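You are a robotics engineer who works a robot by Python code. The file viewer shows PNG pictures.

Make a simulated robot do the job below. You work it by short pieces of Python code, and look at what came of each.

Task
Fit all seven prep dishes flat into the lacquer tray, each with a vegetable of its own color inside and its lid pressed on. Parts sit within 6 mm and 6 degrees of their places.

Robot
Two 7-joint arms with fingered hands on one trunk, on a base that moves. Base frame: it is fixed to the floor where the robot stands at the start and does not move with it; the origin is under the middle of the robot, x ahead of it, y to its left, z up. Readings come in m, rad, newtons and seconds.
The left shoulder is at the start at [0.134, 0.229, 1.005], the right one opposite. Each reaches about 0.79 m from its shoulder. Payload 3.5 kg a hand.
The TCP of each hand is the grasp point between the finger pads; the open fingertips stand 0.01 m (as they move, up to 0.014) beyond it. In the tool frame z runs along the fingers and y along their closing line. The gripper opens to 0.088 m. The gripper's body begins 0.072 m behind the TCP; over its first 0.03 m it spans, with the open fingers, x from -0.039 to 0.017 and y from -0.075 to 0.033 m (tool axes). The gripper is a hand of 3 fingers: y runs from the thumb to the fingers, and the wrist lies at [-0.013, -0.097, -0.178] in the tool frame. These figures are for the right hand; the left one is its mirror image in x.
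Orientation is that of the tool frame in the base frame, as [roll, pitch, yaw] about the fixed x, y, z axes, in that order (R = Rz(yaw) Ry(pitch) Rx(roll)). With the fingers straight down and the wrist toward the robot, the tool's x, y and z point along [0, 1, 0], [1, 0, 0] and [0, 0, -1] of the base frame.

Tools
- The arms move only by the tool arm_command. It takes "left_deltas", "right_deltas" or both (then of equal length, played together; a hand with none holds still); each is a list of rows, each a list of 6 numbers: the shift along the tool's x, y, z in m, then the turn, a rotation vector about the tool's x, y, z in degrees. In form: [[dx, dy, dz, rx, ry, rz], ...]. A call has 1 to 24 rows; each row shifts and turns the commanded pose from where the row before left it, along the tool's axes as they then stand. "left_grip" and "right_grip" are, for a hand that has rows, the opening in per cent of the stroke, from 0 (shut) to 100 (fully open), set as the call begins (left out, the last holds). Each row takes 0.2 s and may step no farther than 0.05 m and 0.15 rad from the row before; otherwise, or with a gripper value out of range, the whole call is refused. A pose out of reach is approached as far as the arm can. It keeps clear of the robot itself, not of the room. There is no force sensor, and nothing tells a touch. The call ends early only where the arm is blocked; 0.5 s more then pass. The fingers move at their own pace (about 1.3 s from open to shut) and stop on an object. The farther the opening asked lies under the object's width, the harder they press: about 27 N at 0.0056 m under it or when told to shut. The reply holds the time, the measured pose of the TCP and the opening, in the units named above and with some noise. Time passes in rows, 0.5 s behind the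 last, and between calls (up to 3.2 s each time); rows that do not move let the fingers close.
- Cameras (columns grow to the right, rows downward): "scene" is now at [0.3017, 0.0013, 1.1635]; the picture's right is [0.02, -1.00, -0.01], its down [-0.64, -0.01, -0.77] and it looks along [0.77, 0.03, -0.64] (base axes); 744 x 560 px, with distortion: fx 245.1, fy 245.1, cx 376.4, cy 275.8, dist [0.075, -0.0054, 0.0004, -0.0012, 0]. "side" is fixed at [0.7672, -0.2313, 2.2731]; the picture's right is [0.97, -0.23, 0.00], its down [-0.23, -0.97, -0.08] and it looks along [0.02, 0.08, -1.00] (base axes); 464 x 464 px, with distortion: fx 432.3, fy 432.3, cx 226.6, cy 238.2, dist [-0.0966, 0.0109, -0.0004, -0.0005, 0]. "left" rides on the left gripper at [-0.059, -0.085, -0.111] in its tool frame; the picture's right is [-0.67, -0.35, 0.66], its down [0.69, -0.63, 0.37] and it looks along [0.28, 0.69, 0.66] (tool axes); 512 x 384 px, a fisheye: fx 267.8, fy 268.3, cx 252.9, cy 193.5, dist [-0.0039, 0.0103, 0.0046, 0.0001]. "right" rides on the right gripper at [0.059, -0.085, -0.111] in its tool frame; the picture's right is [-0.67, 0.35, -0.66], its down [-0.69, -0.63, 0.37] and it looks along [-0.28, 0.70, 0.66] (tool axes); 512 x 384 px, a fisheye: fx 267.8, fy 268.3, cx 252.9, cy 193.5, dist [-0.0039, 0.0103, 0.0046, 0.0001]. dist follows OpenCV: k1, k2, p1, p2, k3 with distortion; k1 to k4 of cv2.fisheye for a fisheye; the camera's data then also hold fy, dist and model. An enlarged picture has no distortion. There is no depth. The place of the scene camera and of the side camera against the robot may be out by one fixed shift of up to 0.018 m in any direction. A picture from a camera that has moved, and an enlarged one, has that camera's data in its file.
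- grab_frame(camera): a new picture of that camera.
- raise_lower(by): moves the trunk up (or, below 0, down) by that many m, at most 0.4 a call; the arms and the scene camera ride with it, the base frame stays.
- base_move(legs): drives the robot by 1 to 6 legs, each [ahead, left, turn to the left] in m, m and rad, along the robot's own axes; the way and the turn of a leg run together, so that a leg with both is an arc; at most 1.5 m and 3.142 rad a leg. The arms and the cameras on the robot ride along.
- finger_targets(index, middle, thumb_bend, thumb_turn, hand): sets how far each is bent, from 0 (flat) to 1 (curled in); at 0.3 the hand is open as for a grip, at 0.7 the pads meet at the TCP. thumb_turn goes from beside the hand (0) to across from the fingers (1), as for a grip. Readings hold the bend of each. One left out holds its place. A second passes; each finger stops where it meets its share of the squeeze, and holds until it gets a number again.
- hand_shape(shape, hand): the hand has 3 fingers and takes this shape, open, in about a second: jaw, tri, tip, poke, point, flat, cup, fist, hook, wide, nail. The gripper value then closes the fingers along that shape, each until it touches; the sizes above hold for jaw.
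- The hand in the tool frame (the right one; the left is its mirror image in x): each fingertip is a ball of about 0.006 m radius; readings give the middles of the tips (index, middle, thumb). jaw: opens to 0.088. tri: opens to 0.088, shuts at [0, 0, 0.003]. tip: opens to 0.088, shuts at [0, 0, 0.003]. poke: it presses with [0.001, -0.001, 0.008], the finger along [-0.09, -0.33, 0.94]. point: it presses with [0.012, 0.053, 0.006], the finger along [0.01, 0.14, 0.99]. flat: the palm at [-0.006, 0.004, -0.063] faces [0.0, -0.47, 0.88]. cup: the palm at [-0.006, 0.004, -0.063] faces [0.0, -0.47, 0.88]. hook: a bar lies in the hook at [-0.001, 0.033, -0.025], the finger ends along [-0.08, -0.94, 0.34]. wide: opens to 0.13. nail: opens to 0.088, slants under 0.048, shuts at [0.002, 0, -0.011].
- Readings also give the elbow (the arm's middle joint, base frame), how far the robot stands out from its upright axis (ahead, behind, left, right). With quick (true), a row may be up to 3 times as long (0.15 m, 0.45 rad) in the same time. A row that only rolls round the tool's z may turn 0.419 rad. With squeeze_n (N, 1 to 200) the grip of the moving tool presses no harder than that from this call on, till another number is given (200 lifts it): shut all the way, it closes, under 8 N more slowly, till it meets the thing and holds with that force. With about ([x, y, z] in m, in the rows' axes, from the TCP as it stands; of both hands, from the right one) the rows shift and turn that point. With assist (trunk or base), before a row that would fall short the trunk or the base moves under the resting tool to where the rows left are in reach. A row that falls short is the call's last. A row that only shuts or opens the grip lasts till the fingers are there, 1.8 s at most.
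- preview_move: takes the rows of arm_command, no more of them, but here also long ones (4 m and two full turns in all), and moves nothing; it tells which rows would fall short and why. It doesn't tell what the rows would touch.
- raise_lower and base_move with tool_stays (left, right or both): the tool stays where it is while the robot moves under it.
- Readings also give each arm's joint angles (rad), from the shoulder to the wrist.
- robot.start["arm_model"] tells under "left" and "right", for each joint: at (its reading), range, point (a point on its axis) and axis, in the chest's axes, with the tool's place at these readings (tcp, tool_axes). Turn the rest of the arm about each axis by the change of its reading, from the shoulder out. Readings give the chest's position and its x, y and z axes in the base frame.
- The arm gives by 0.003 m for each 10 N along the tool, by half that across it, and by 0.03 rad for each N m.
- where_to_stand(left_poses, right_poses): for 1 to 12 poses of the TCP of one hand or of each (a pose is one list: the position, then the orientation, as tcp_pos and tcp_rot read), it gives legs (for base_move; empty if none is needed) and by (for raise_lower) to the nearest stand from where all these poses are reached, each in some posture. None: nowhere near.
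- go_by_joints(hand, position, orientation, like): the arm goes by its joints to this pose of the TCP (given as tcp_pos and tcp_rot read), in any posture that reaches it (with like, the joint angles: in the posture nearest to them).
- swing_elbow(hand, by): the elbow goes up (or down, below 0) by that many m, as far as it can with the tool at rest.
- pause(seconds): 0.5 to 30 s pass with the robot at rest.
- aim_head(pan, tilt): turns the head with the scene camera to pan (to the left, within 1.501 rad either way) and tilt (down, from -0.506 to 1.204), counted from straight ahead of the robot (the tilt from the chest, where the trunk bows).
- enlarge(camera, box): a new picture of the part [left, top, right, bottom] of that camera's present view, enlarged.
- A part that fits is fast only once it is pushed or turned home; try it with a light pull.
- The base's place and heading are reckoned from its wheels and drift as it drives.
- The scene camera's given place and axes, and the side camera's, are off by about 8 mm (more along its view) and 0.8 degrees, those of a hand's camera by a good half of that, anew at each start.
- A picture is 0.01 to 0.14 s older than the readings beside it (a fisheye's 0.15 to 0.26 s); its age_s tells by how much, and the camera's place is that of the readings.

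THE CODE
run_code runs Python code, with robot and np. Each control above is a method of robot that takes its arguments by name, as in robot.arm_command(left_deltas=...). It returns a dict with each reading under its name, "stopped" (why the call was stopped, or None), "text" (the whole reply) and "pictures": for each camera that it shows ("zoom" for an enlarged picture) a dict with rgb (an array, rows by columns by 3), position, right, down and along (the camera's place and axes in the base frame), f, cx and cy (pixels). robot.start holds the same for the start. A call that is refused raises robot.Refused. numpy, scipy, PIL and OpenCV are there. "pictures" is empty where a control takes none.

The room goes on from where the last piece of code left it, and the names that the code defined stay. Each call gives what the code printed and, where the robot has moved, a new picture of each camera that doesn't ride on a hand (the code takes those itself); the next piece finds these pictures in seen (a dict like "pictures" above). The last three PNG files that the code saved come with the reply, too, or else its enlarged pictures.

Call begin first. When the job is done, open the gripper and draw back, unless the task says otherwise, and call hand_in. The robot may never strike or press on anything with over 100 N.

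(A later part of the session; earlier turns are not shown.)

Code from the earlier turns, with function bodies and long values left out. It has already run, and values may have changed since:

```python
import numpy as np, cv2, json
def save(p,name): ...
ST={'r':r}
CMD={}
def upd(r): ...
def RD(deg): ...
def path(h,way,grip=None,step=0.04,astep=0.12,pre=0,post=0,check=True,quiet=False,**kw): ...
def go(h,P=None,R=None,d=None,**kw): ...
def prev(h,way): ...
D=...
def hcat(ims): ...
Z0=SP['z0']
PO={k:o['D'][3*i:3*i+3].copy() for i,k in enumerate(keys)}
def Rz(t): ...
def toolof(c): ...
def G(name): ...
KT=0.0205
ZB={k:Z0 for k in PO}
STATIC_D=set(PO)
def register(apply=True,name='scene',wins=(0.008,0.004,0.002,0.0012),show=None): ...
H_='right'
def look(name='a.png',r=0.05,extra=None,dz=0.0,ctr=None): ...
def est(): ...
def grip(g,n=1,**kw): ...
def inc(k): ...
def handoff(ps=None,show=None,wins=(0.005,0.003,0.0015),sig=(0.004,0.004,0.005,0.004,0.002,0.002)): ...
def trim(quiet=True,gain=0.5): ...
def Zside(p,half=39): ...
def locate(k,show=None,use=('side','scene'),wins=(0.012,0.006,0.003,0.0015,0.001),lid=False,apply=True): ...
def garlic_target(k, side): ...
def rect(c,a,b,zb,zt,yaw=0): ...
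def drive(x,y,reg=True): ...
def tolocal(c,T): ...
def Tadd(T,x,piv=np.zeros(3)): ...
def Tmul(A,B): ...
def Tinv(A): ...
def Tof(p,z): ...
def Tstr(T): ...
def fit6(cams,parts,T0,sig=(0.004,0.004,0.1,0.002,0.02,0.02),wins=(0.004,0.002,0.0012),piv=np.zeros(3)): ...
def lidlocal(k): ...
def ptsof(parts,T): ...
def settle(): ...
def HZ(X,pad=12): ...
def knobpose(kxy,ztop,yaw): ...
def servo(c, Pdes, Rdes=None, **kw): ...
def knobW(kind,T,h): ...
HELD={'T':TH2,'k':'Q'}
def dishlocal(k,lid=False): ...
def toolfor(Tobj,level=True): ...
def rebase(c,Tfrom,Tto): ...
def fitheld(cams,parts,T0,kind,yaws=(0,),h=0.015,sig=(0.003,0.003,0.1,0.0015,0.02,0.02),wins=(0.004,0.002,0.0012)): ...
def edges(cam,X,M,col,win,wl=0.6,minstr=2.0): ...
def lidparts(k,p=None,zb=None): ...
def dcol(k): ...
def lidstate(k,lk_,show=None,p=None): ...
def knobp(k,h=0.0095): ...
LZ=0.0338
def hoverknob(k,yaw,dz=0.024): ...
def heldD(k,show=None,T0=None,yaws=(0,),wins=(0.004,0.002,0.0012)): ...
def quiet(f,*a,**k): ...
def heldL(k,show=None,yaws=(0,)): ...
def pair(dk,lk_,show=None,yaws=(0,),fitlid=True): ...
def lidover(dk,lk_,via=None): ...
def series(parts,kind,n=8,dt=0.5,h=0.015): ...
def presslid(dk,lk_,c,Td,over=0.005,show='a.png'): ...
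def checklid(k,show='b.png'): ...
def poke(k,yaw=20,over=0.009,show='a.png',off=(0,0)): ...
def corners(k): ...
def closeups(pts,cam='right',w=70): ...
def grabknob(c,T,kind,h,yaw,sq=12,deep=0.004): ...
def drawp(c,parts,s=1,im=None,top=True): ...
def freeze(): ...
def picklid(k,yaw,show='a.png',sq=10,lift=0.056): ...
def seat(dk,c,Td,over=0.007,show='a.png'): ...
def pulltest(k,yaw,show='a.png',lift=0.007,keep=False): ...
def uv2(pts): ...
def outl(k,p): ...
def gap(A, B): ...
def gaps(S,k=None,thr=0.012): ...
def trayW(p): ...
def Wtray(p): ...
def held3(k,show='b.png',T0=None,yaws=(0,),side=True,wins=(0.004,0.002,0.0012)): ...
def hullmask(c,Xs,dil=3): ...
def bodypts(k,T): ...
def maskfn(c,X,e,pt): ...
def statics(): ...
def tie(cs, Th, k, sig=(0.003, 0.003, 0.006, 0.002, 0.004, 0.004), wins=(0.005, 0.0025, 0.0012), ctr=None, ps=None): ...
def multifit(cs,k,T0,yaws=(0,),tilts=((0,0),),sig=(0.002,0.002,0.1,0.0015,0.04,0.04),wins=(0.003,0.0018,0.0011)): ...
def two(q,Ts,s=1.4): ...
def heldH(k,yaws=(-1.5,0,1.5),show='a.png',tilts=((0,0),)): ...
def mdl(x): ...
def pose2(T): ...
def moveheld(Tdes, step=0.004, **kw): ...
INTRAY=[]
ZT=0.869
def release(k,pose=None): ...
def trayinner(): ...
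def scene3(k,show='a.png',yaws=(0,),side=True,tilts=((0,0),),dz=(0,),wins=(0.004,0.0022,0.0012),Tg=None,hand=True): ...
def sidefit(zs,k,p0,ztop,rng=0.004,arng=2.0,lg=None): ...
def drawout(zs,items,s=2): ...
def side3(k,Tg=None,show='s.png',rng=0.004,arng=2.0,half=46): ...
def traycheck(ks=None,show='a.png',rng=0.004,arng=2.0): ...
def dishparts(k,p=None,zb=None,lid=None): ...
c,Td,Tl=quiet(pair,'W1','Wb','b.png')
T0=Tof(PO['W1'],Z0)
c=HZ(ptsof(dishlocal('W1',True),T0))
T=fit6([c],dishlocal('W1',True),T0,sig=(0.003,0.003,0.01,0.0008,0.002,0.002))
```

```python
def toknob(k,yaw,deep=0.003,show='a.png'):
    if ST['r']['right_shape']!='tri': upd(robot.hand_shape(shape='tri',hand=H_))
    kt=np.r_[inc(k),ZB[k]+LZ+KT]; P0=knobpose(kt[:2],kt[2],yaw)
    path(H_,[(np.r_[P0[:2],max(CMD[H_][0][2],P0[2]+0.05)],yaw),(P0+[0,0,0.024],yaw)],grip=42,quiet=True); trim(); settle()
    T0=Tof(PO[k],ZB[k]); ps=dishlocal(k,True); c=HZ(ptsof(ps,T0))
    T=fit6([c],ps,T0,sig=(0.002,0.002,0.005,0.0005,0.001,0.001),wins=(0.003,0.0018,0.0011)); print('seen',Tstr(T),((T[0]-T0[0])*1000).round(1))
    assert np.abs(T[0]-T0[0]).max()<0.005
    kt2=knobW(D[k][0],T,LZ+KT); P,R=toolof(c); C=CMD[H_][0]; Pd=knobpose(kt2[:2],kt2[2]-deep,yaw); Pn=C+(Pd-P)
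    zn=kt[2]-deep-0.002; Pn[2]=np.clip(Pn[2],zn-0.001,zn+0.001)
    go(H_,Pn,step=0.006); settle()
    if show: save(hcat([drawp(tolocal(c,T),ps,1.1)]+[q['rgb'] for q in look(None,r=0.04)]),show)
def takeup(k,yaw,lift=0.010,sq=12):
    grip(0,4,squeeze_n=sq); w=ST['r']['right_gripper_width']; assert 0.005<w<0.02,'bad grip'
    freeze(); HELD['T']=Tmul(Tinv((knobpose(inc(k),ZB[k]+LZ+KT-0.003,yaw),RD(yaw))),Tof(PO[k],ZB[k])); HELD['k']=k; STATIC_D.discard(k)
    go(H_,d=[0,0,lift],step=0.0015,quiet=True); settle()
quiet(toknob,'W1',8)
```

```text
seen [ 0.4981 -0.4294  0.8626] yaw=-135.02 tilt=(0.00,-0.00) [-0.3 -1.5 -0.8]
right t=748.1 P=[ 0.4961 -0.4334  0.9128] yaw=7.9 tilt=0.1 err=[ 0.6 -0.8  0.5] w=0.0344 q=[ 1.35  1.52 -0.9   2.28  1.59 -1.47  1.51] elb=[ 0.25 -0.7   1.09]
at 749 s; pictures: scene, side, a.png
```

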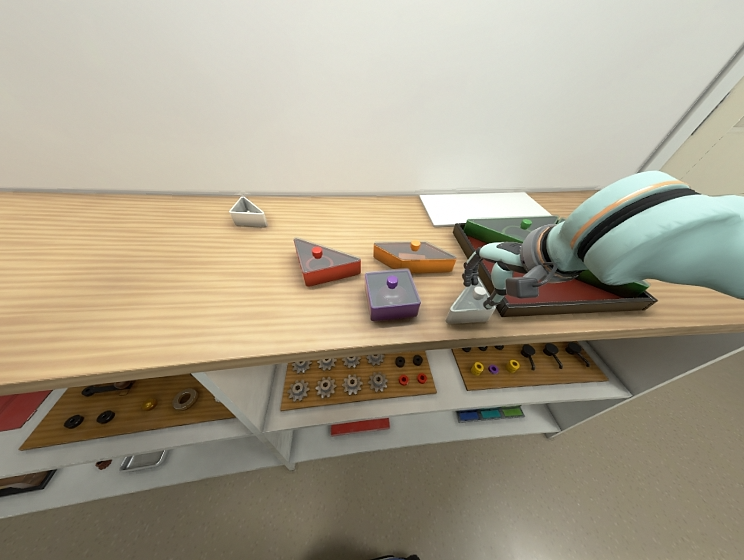

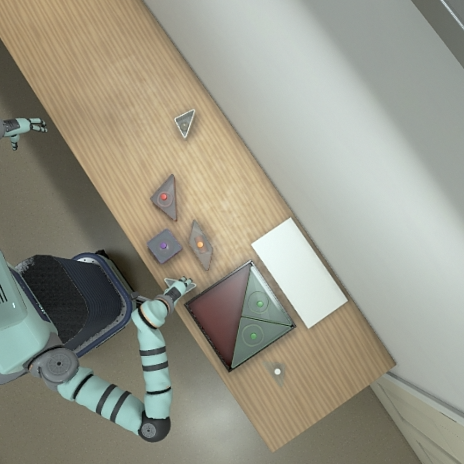

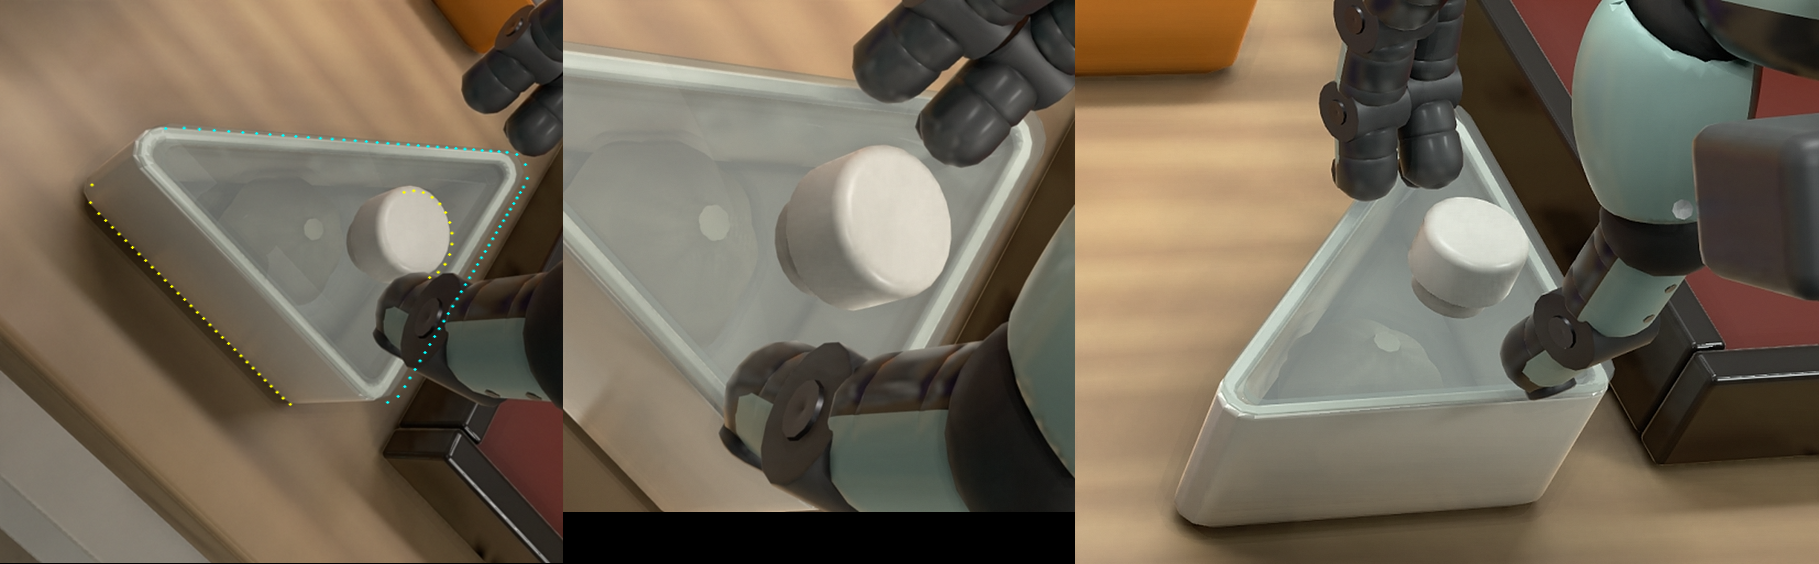

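```python
takeup('W1',8)
T=scene3('W1',show='b.png',side=False,yaws=(-2,0,2))
```

```text
grip 0 w 0.0087 tips [[0.0079, 0.0108, 0.0041], [-0.0089, 0.0119, 0.0036], [-0.0013, -0.0129, 0.0023]]
freeze fingers [0.64, 0.65, 0.67, 1.0] [[0.0079, 0.0108, 0.0041], [-0.0075, 0.0107, 0.0033], [-0.0001, -0.0131, 0.0032]]
 tie scene [ 0.3 -0.   3.8  0.6 -0.3 -9.7] sd [0.3 0.2 1.1 0.4 1.3 1.9] n=698 med=0.46
pred [ 0.4968 -0.4294  0.8736] yaw=-135.12 tilt=(0.10,0.13) 
fit  [ 0.4996 -0.4298  0.8711] yaw=-131.42 tilt=(-0.07,-0.67) 67/107
in tray [-108.1  180.4] -131.12 above floor 2.1 {'W1|near': -17.4, 'W1|left': -105.0} knob in tool [-0.0023  0.0011  0.0029]
at 754 s; pictures: scene, side, b.png
```

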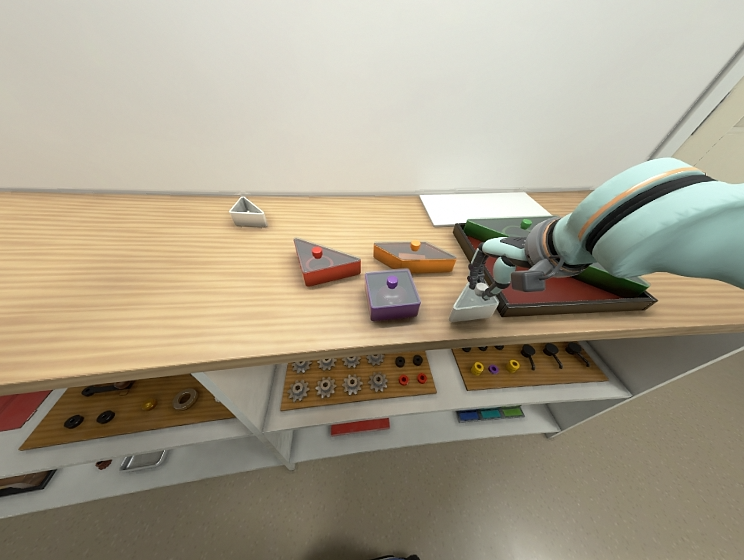

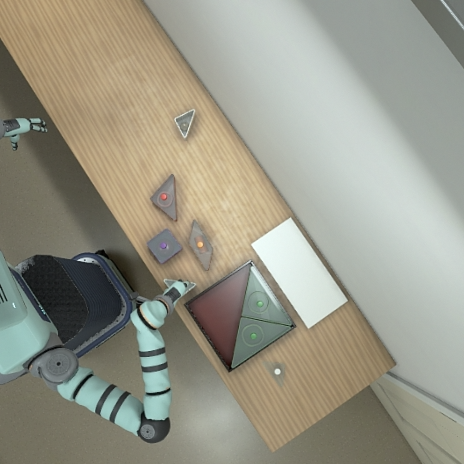

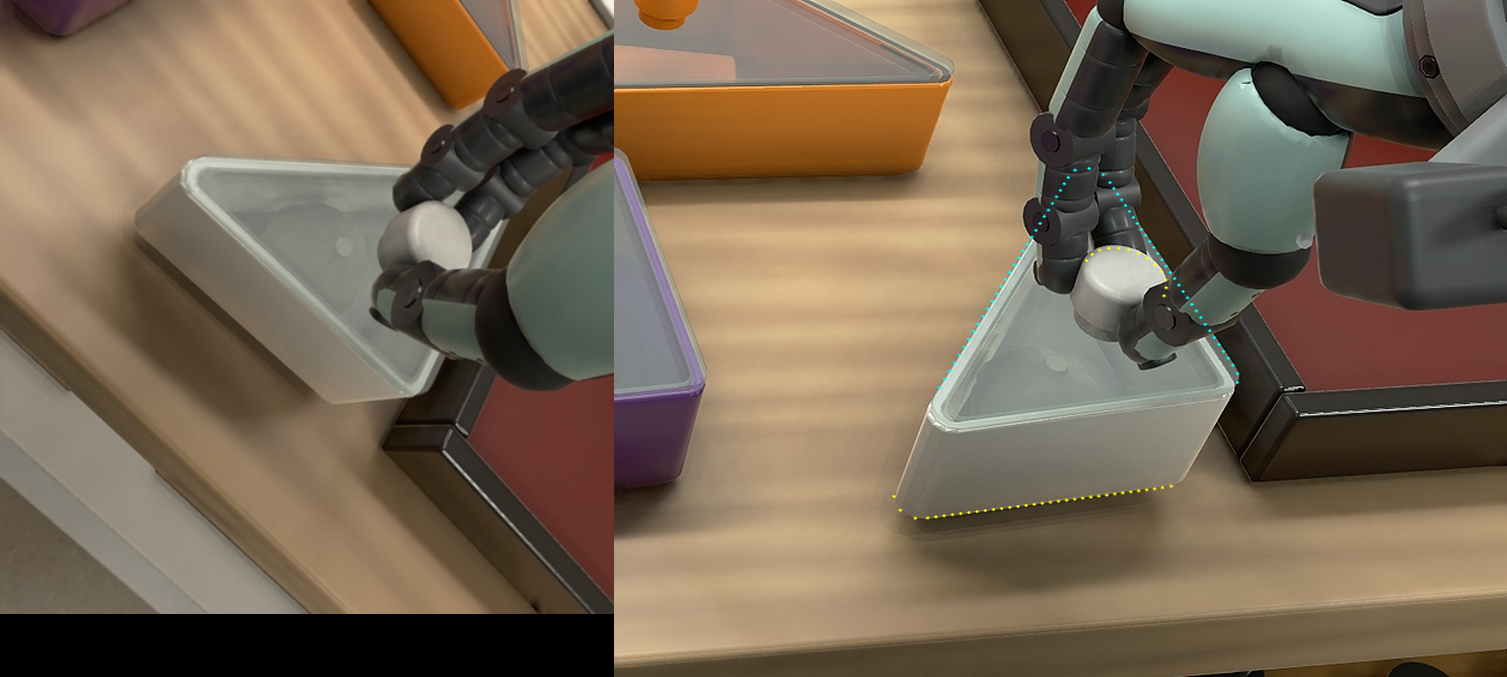

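```python
go(H_,d=[0,0,0.065],step=0.008,quiet=True)
go(H_,[0.57,-0.49,0.99],8,step=0.015,quiet=True)
drive(0.07,-0.24)
pw=trayW(np.array([0.050,0.0975,-np.pi/2]))
Tt=toolfor(Tof(pw,ZT+0.05)); print(prev(H_,[(np.r_[Tt[0][:2],0.99],Tt[1]),Tt,(Tt[0]-[0,0,0.05],Tt[1])])[:50])
path(H_,[(np.r_[Tt[0][:2],0.99],Tt[1])],step=0.01,astep=0.06); go(H_,Tt[0],step=0.008); settle()
T=scene3('W1',yaws=(-2,0,2))
```

```text
register scene d(mm,mrad)= [ 1.7 -1.3  0.3  0.8  1.2 -1. ] n=2123 med=0.42
base [ 0.0728 -0.2369  0.0293]
every row is in reach
right fingertips at the last
right t=762.9 P=[ 0.651  -0.5231  0.9901] yaw=48.9 tilt=1.0 err=[-3.8 -5.5  0.1] w=0.0099 q=[ 1.34  1.45 -0.66  1.64  2.29 -1.53  0.18] elb=[ 0.35 -0.73  1.08]
right t=763.7 P=[ 0.6511 -0.523   0.9707] yaw=48.9 tilt=1.0 err=[-3.7 -5.4 -0.2] w=0.0099 q=[ 1.29  1.44 -0.66  1.66  2.25 -1.48  0.15] elb=[ 0.35 -0.73  1.07]
 tie scene [-0.1 -0.3  2.5  0.1  4.7 -1. ] sd [0.1 0.1 0.6 0.1 0.8 1.3] n=1075 med=0.44
pred [ 0.653  -0.5168  0.9192] yaw=-90.55 tilt=(0.24,0.35) 
fit  [ 0.6508 -0.5192  0.9206] yaw=-90.70 tilt=(-3.25,0.14) 85/113
in tray [43.5 91.7] -90.40 above floor 51.6 {'W1|left': 9.7, 'W1|G2': 9.9} knob in tool [-0.     -0.      0.0013]
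at 764 s; pictures: scene, side, a.png, s_a.png
```

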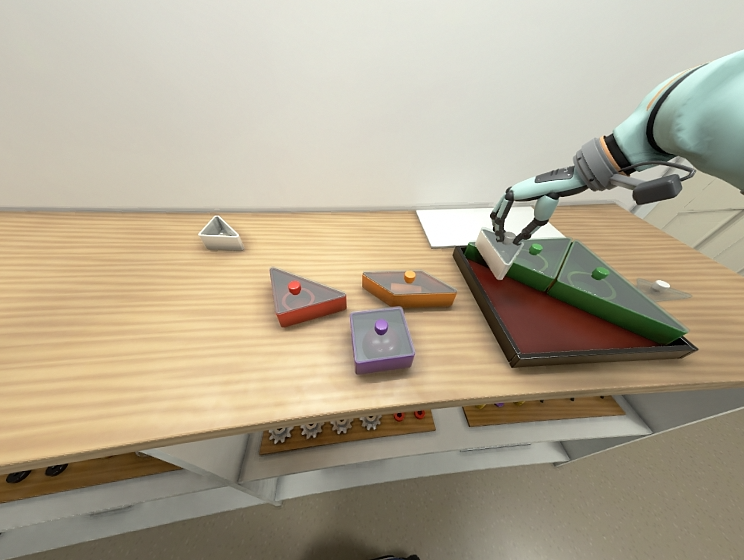

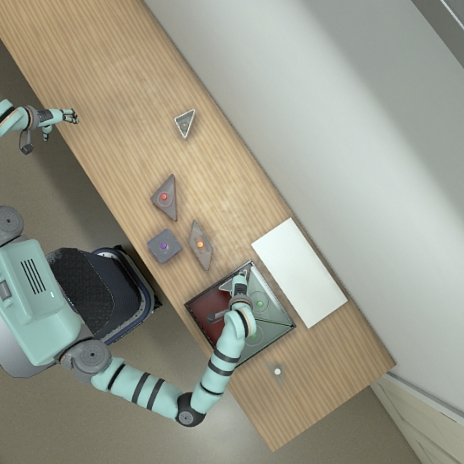

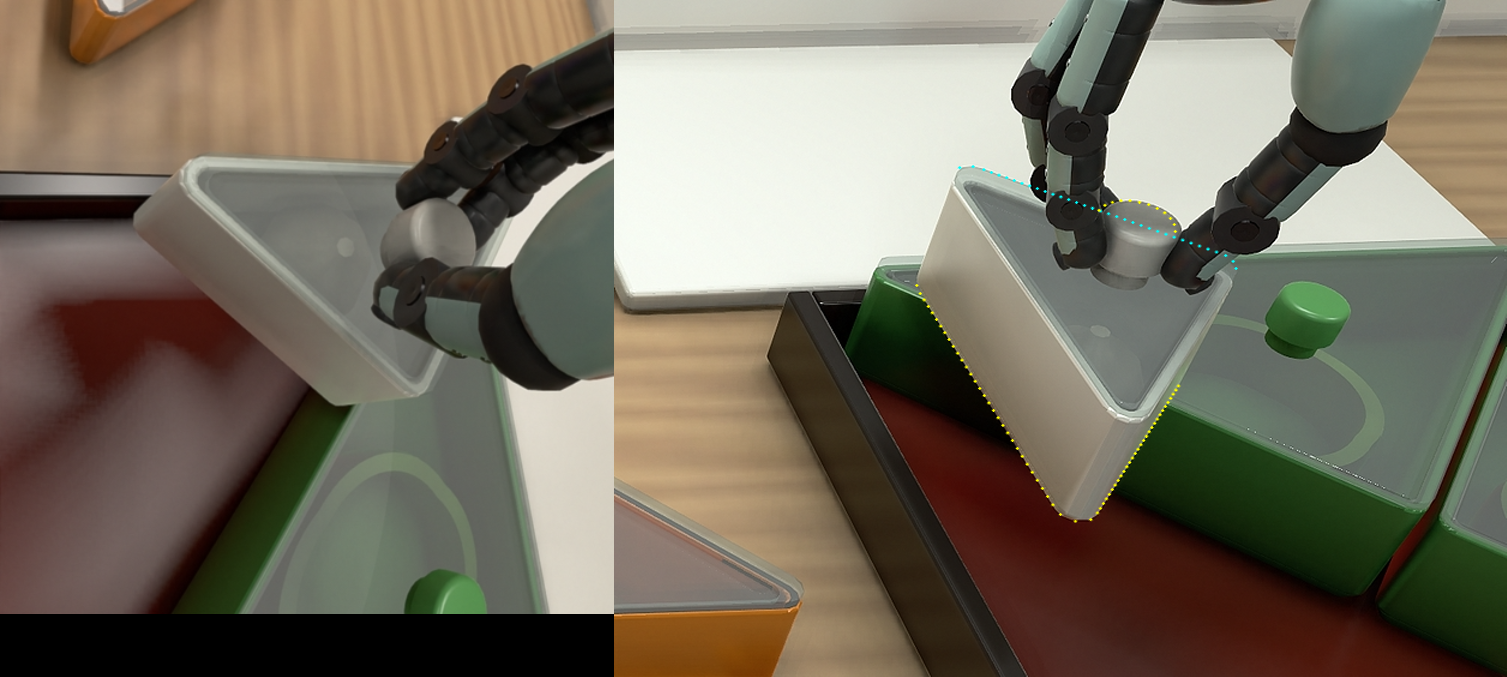

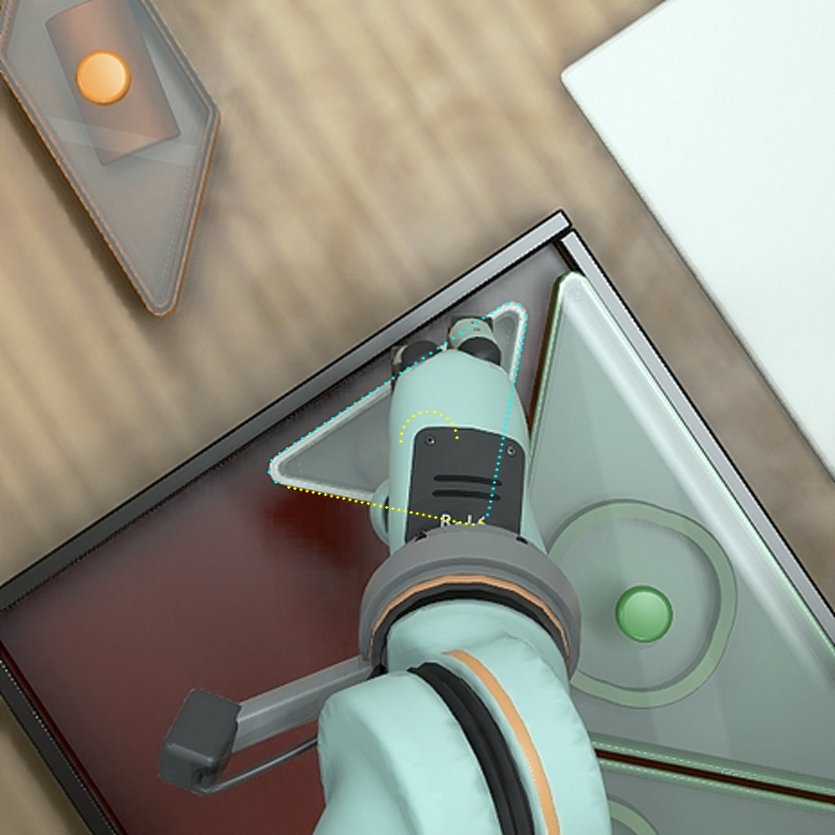

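```python
def resync():
    P,R=est(); CMD[H_]=(P,R)
resync()
pw=trayW(np.array([0.050,0.0955,-np.pi/2]))
moveheld(Tof(pw,ZT+0.046)); settle()
T=scene3('W1',show=None)
moveheld(Tof(pw,ZT+0.04)); moveheld(Tof(pw,ZT+0.003),step=0.004); settle()
T=side3('W1',Tof(pw,ZT+0.003)); look('a.png',r=0.06,dz=-0.02);
```

```text
tie scene [ 0.  -0.4  3.2  0.1  5.3 -1.2] sd [0.1 0.1 0.6 0.2 0.8 1.3] n=1057 med=0.45
pred [ 0.6577 -0.5183  0.9158] yaw=-90.67 tilt=(-0.45,-0.43) 
fit  [ 0.6571 -0.5157  0.9157] yaw=-90.90 tilt=(-0.23,0.08) 88/127
in tray [49.9 95.2] -90.60 above floor 46.7 {'W1|left': 6.0, 'W1|G2': 7.8} knob in tool [0.0017 0.0017 0.0015]
side [ 0.6576 -0.5151  0.872 ] yaw=-89.90 tilt=(0.00,0.00) score 21.0/77 in tray [50.3 95.9] -89.60 {'W1|left': 5.5, 'W1|G2': 8.1}
at 769 s; pictures: scene, side, s.png, a.png
```

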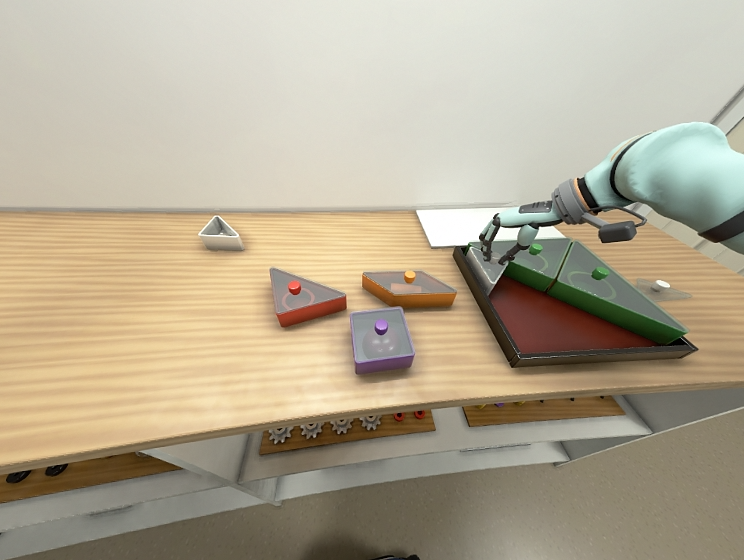

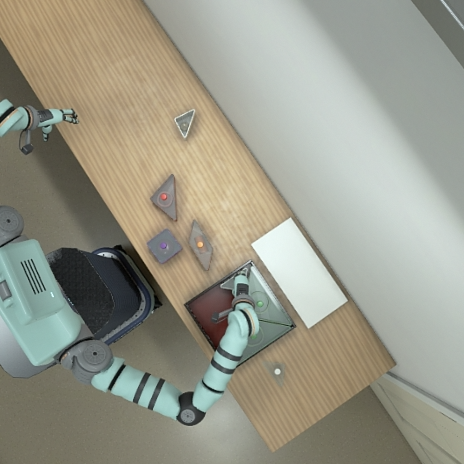

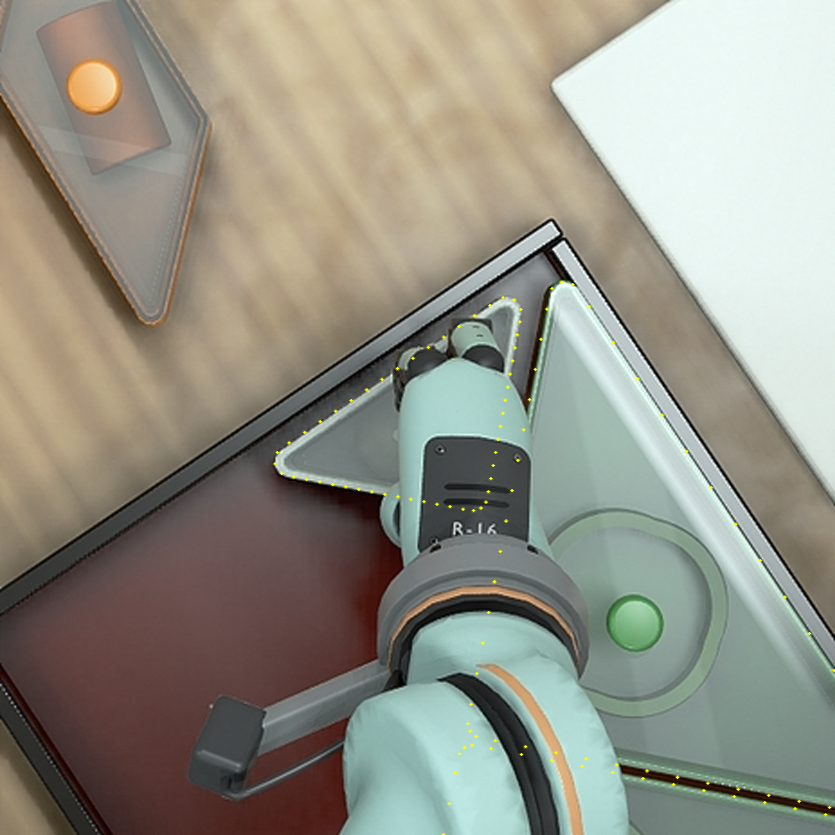

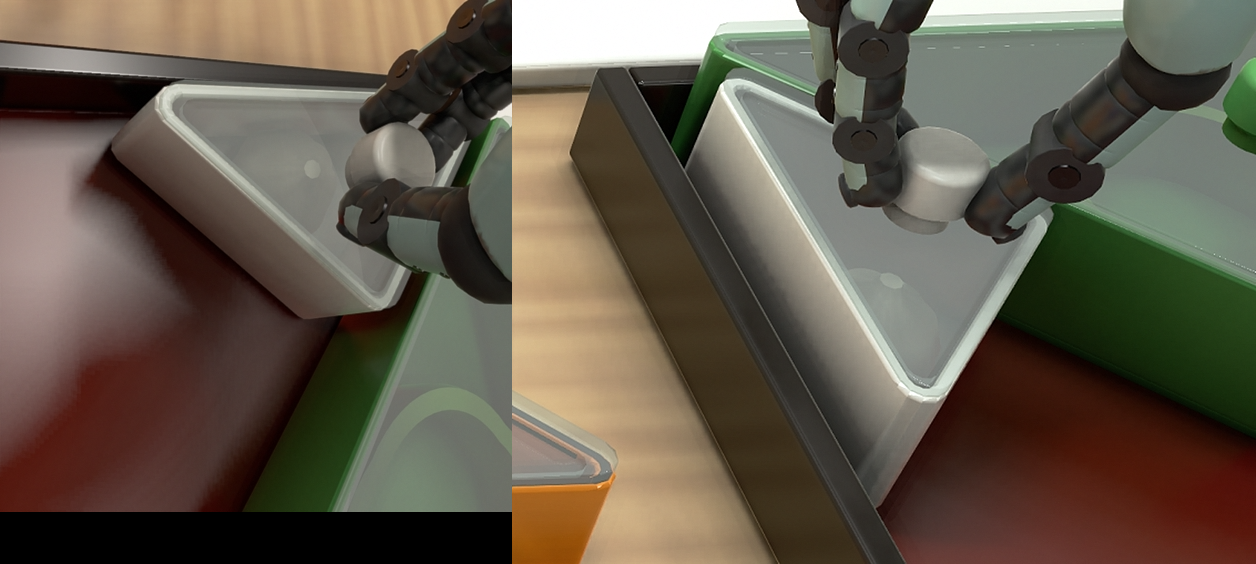

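```python
def finish(k,tl,pre=None,show='s.png'):
    pw=trayW(np.array(tl))
    moveheld(Tof(pw if pre is None else trayW(np.array(pre)),ZT+0.002),step=0.002); settle()
    T=side3(k,None,show=None,rng=0.003)
    moveheld(Tof(pw,ZT+0.0015),step=0.001); moveheld(Tof(pw,ZT-0.001),step=0.001); settle()
    T=side3(k,Tof(pw,ZT),show=show,rng=0.003); return T
T=finish('W1',[0.0615,0.1015,-np.pi/2],[0.060,0.1,-np.pi/2],show=None)
release('W1',pose2(T))
go(H_,[0.62,-0.66,0.985],45,quiet=True)
traycheck()
```

```text
side [ 0.6674 -0.5102  0.871 ] yaw=-90.62 tilt=(0.00,0.00) score 23.2/73 in tray [ 60.1 100.8] -90.32 {'W1|far': 10.2, 'W1|left': 0.7, 'W1|G2': 4.7}
side [ 0.6683 -0.5092  0.869 ] yaw=-90.62 tilt=(0.00,0.00) score 23.2/72 in tray [ 61.  101.8] -90.32 {'W1|far': 9.3, 'W1|left': -0.3, 'W1|G2': 4.8}
grip 38 w 0.0342 tips [[0.0067, 0.0234, 0.0038], [-0.0071, 0.0229, 0.0032], [0.0001, -0.0237, 0.0027]]
G2 [81.5 -2. ] 179.9 off nominal [ 1.5 -2. ] moved [0. 0.] score 23/123
G1 [  0.1 -81.8] 89.9 off nominal [ 0.1 -1.8] moved [0.  0.2] score 23/83
W1 [ 61.1 101.7] -89.7 off nominal [1.1 1.7] moved [ 0.1 -0.1] score 12/132
{'G2|far': 0.2, 'G2|W1': 4.6, 'G1|right': -0.2, 'G1|G2': 2.7, 'W1|left': -0.2}
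at 779 s; pictures: scene, side, a.png
```

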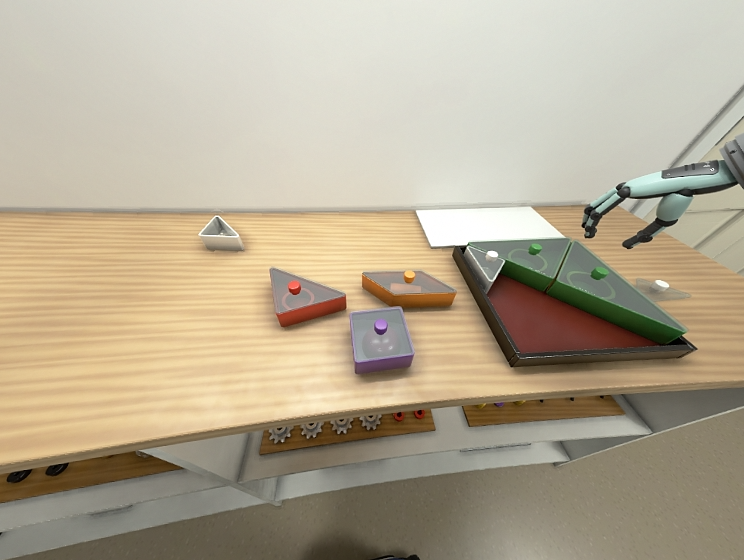

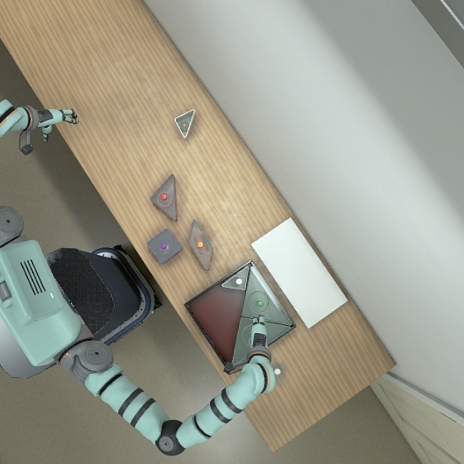

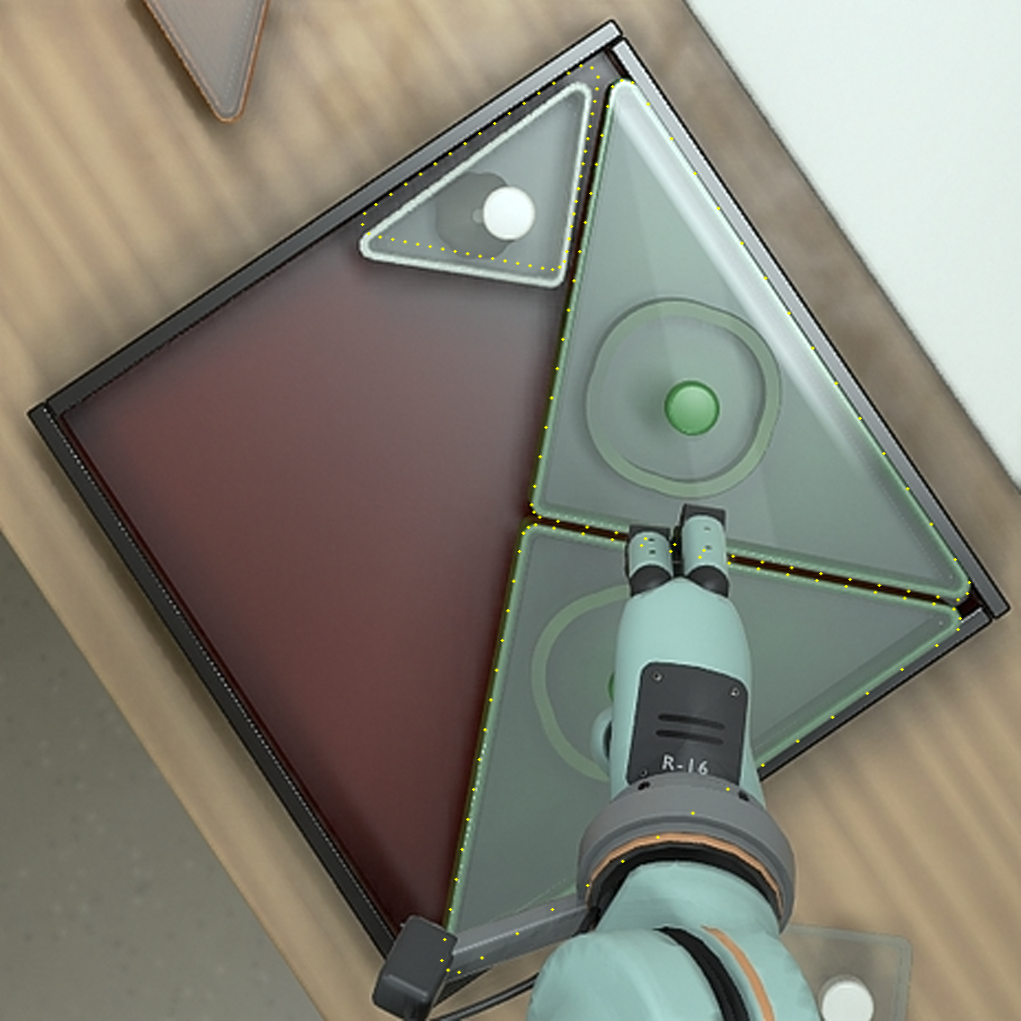

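```python
traycheck(['W1'],show=None,rng=0.009,arng=4)
quiet(toknob,'W1',45,deep=0.0015)
print(ST['r']['right_fingertips'])
```

```text
W1 [56.3 96.9] -88.2 off nominal [-3.7 -3.1] moved [-4.8 -4.8] score 25/132
{'G2|far': 0.2, 'G2|W1': 4.0, 'G1|right': -0.2, 'G1|G2': 2.7, 'W1|left': 3.4}
seen [ 0.6641 -0.516   0.8693] yaw=-88.38 tilt=(-0.01,0.00) [ 0.5 -1.8  0.3]
right t=783.1 P=[ 0.6657 -0.5197  0.9187] yaw=44.7 tilt=0.4 err=[ 1.4 -0.2 -1.3] w=0.0361 q=[ 1.17  1.39 -0.66  1.69  2.06 -1.32  0.16] elb=[ 0.35 -0.73  1.05]
[[0.007, 0.0242, 0.0045], [-0.0076, 0.0248, 0.0028], [-0.0005, -0.0249, 0.0033]]
at 784 s; pictures: scene, side, a.png
```

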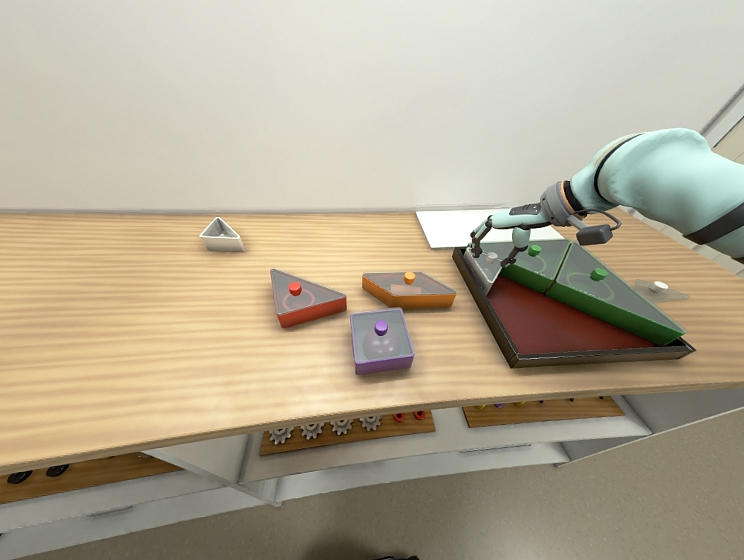

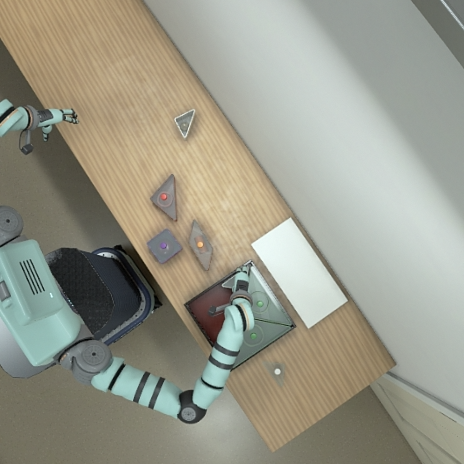

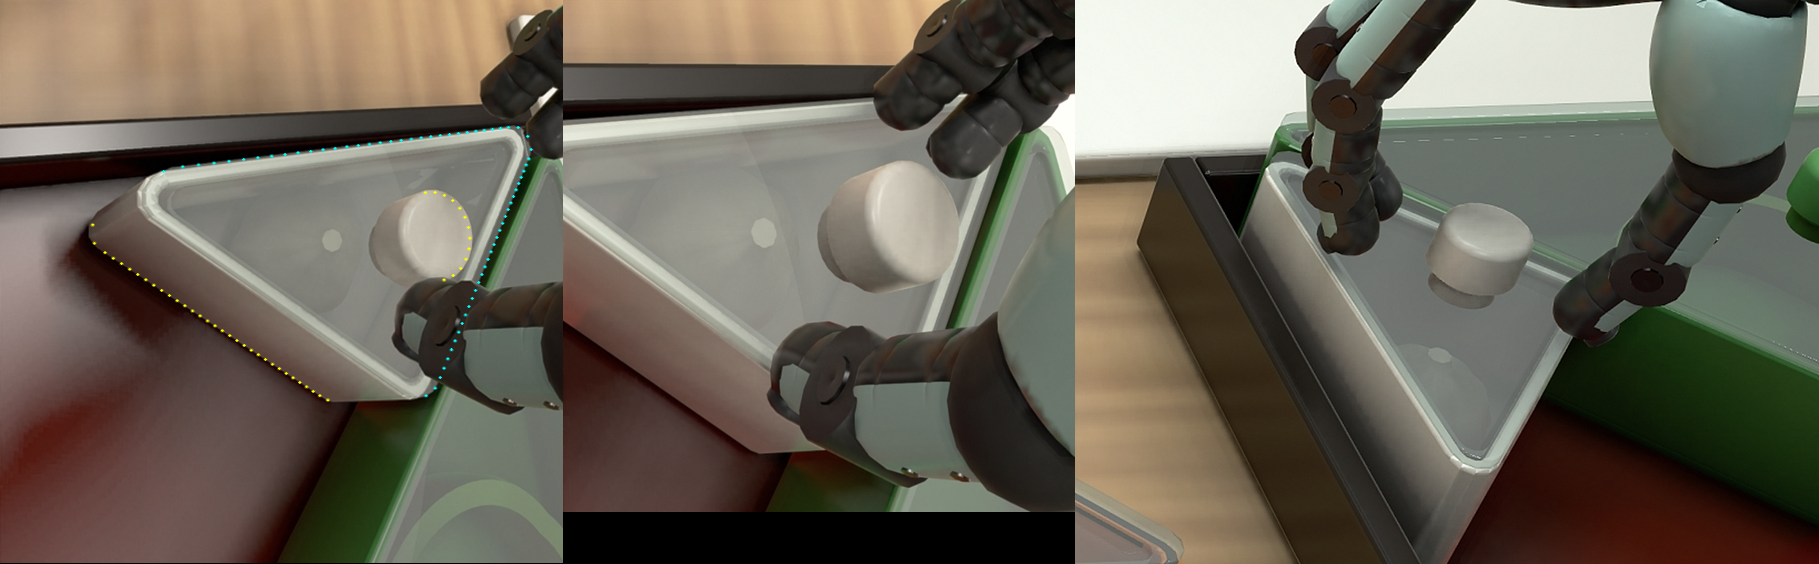

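```python
INTRAY.remove('W1')
takeup('W1',45,lift=0.002,sq=8)
ST['tool']=toolof(G(H_))
T=side3('W1',Tof(PO['W1'],ZT+0.002),show=None,arng=5)
T=finish('W1',[0.0615,0.1015,-np.pi/2],[0.060,0.1,-np.pi/2],show=None)
def fing(**kw):
    r=upd(robot.finger_targets(hand=H_,**kw)); print('fingers',r['right_bend'],r['right_fingertips'])
go(H_,d=[0,0,0.0005],quiet=True)
fing(index=0.57,middle=0.57); T=side3('W1',T,show=None,rng=0.006)
fing(thumb_bend=0.57); T=side3('W1',T,show=None,rng=0.006)
look('a.png',r=0.04);
```

```text
grip 0 w 0.011 tips [[0.0086, 0.0105, 0.0039], [-0.0076, 0.0101, 0.0033], [0.0001, -0.0155, 0.0026]]
freeze fingers [0.65, 0.66, 0.63, 1.0] [[0.0086, 0.0105, 0.0039], [-0.0076, 0.0101, 0.0033], [0.0001, -0.0155, 0.0026]]
side [ 0.6638 -0.5145  0.871 ] yaw=-88.10 tilt=(0.00,0.00) score 23.5/52 in tray [56.5 96.5] -87.80 {'W1|left': 3.5, 'W1|G2': 3.4}
side [ 0.6677 -0.5105  0.871 ] yaw=-90.54 tilt=(0.00,-0.00) score 24.0/53 in tray [ 60.4 100.5] -90.24 {'W1|far': 9.9, 'W1|left': 1.1, 'W1|G2': 4.3}
side [ 0.6686 -0.509   0.869 ] yaw=-90.70 tilt=(0.00,0.00) score 24.3/54 in tray [ 61.3 102. ] -90.40 {'W1|far': 8.9, 'W1|left': -0.6, 'W1|G2': 4.7}
fingers [0.6, 0.61, 0.63, 1.0] [[0.0076, 0.0157, 0.0037], [-0.0059, 0.0161, 0.0022], [0.0002, -0.016, 0.003]]
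side [ 0.6694 -0.5093  0.869 ] yaw=-90.30 tilt=(0.00,0.00) score 22.1/56 in tray [ 62.1 101.7] -90.00 {'W1|far': 8.2, 'W1|left': -0.0, 'W1|G2': 4.0}
fingers [0.57, 0.56, 0.56, 1.0] [[0.0074, 0.019, 0.0038], [-0.0065, 0.0209, 0.0033], [-0.0006, -0.0229, 0.0026]]
side [ 0.6702 -0.5097  0.869 ] yaw=-90.46 tilt=(0.00,0.00) score 22.7/52 in tray [ 62.9 101.3] -90.16 {'W1|far': 7.4, 'W1|left': 0.3, 'W1|G2': 3.2}
at 793 s; pictures: scene, side, a.png
```

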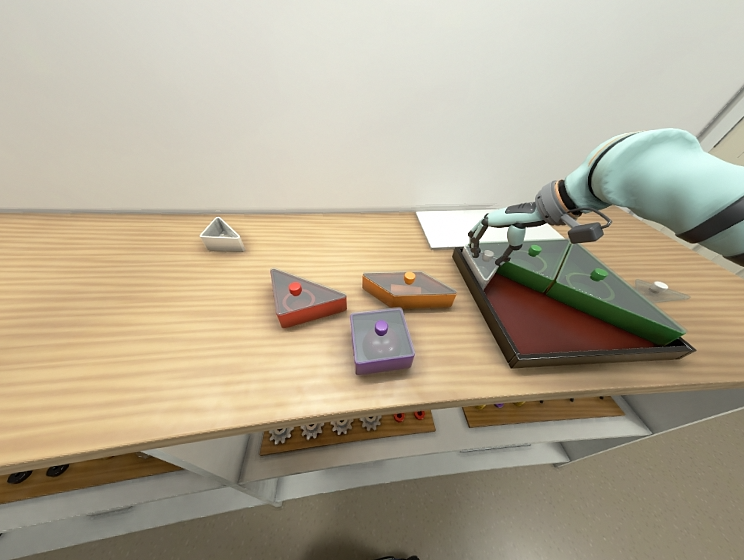

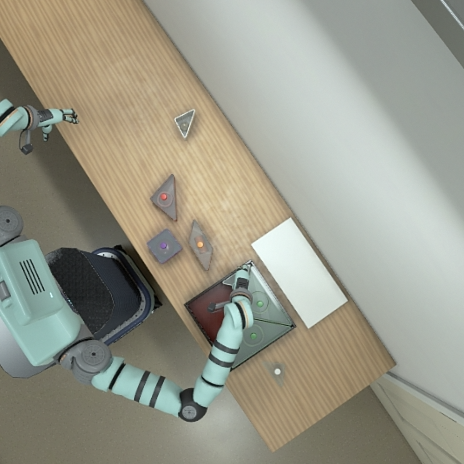

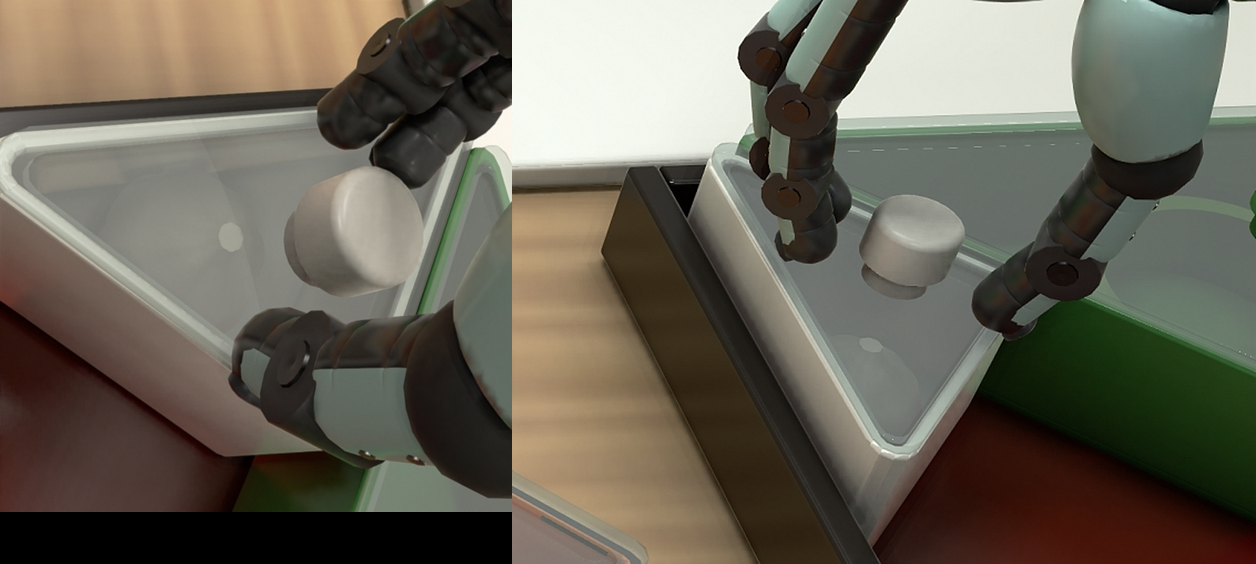

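```python
def release(k,pose=None,opened=False):
    if not opened:
        go(H_,d=[0,0,0.0005],quiet=True); fing(index=0.57,middle=0.57); fing(thumb_bend=0.57)
    go(H_,d=[0,0,0.018],step=0.005,quiet=True); go(H_,d=[0,0,0.04],step=0.015,quiet=True)
    upd(robot.hand_shape(shape='tri',hand=H_)); grip(42,1)
    if pose is not None: PO[k]=pose.copy()
    ZB[k]=ZT; STATIC_D.add(k)
    if k not in INTRAY: INTRAY.append(k)
release('W1',pose2(T),True)
go(H_,[0.62,-0.40,0.985],25,quiet=True)
drive(0.05,-0.03)
traycheck(show='b.png')
quiet(locate,'R',wins=(0.003,0.002,0.001),show='c.png')
quiet(toknob,'R',30,deep=0.002)
```

```text
grip 42 w 0.0365 tips [[0.0072, 0.0245, 0.0028], [-0.0081, 0.0248, 0.0038], [0.0003, -0.0253, 0.0017]]
register scene d(mm,mrad)= [-1.1  3.4  0.5  1.6  1.1 -2.3] n=1631 med=0.43
base [ 0.0501 -0.0345  0.0308]
G2 [81.5 -2. ] 179.9 off nominal [ 1.5 -2. ] moved [0. 0.] score 24/132
G1 [  0.1 -81.9] 89.9 off nominal [ 0.1 -1.9] moved [ 0.  -0.1] score 24/132
W1 [ 61.9 101.1] -90.0 off nominal [1.9 1.1] moved [-1.  -0.2] score 25/132
{'G2|far': 0.2, 'G2|W1': 3.7, 'G1|right': -0.3, 'G1|G2': 2.7, 'W1|left': 0.6}
locate R [ 0.6218 -0.1681] 150.28 deg moved [-1.1  0.5] 0.21 n=274 med=0.54
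seen [ 0.6213 -0.1689  0.863 ] yaw=150.13 tilt=(0.02,-0.00) [-0.6 -0.7 -0.4]
right t=805.6 P=[ 0.617  -0.1637  0.9137] yaw=30.1 tilt=0.2 err=[ 0.5  1.9 -0.6] w=0.037 q=[ 1.43  1.16 -0.9   1.98  1.63 -1.44  1.08] elb=[ 0.39 -0.47  1.05]
at 806 s; pictures: scene, side, b.png, c.png, a.png
```

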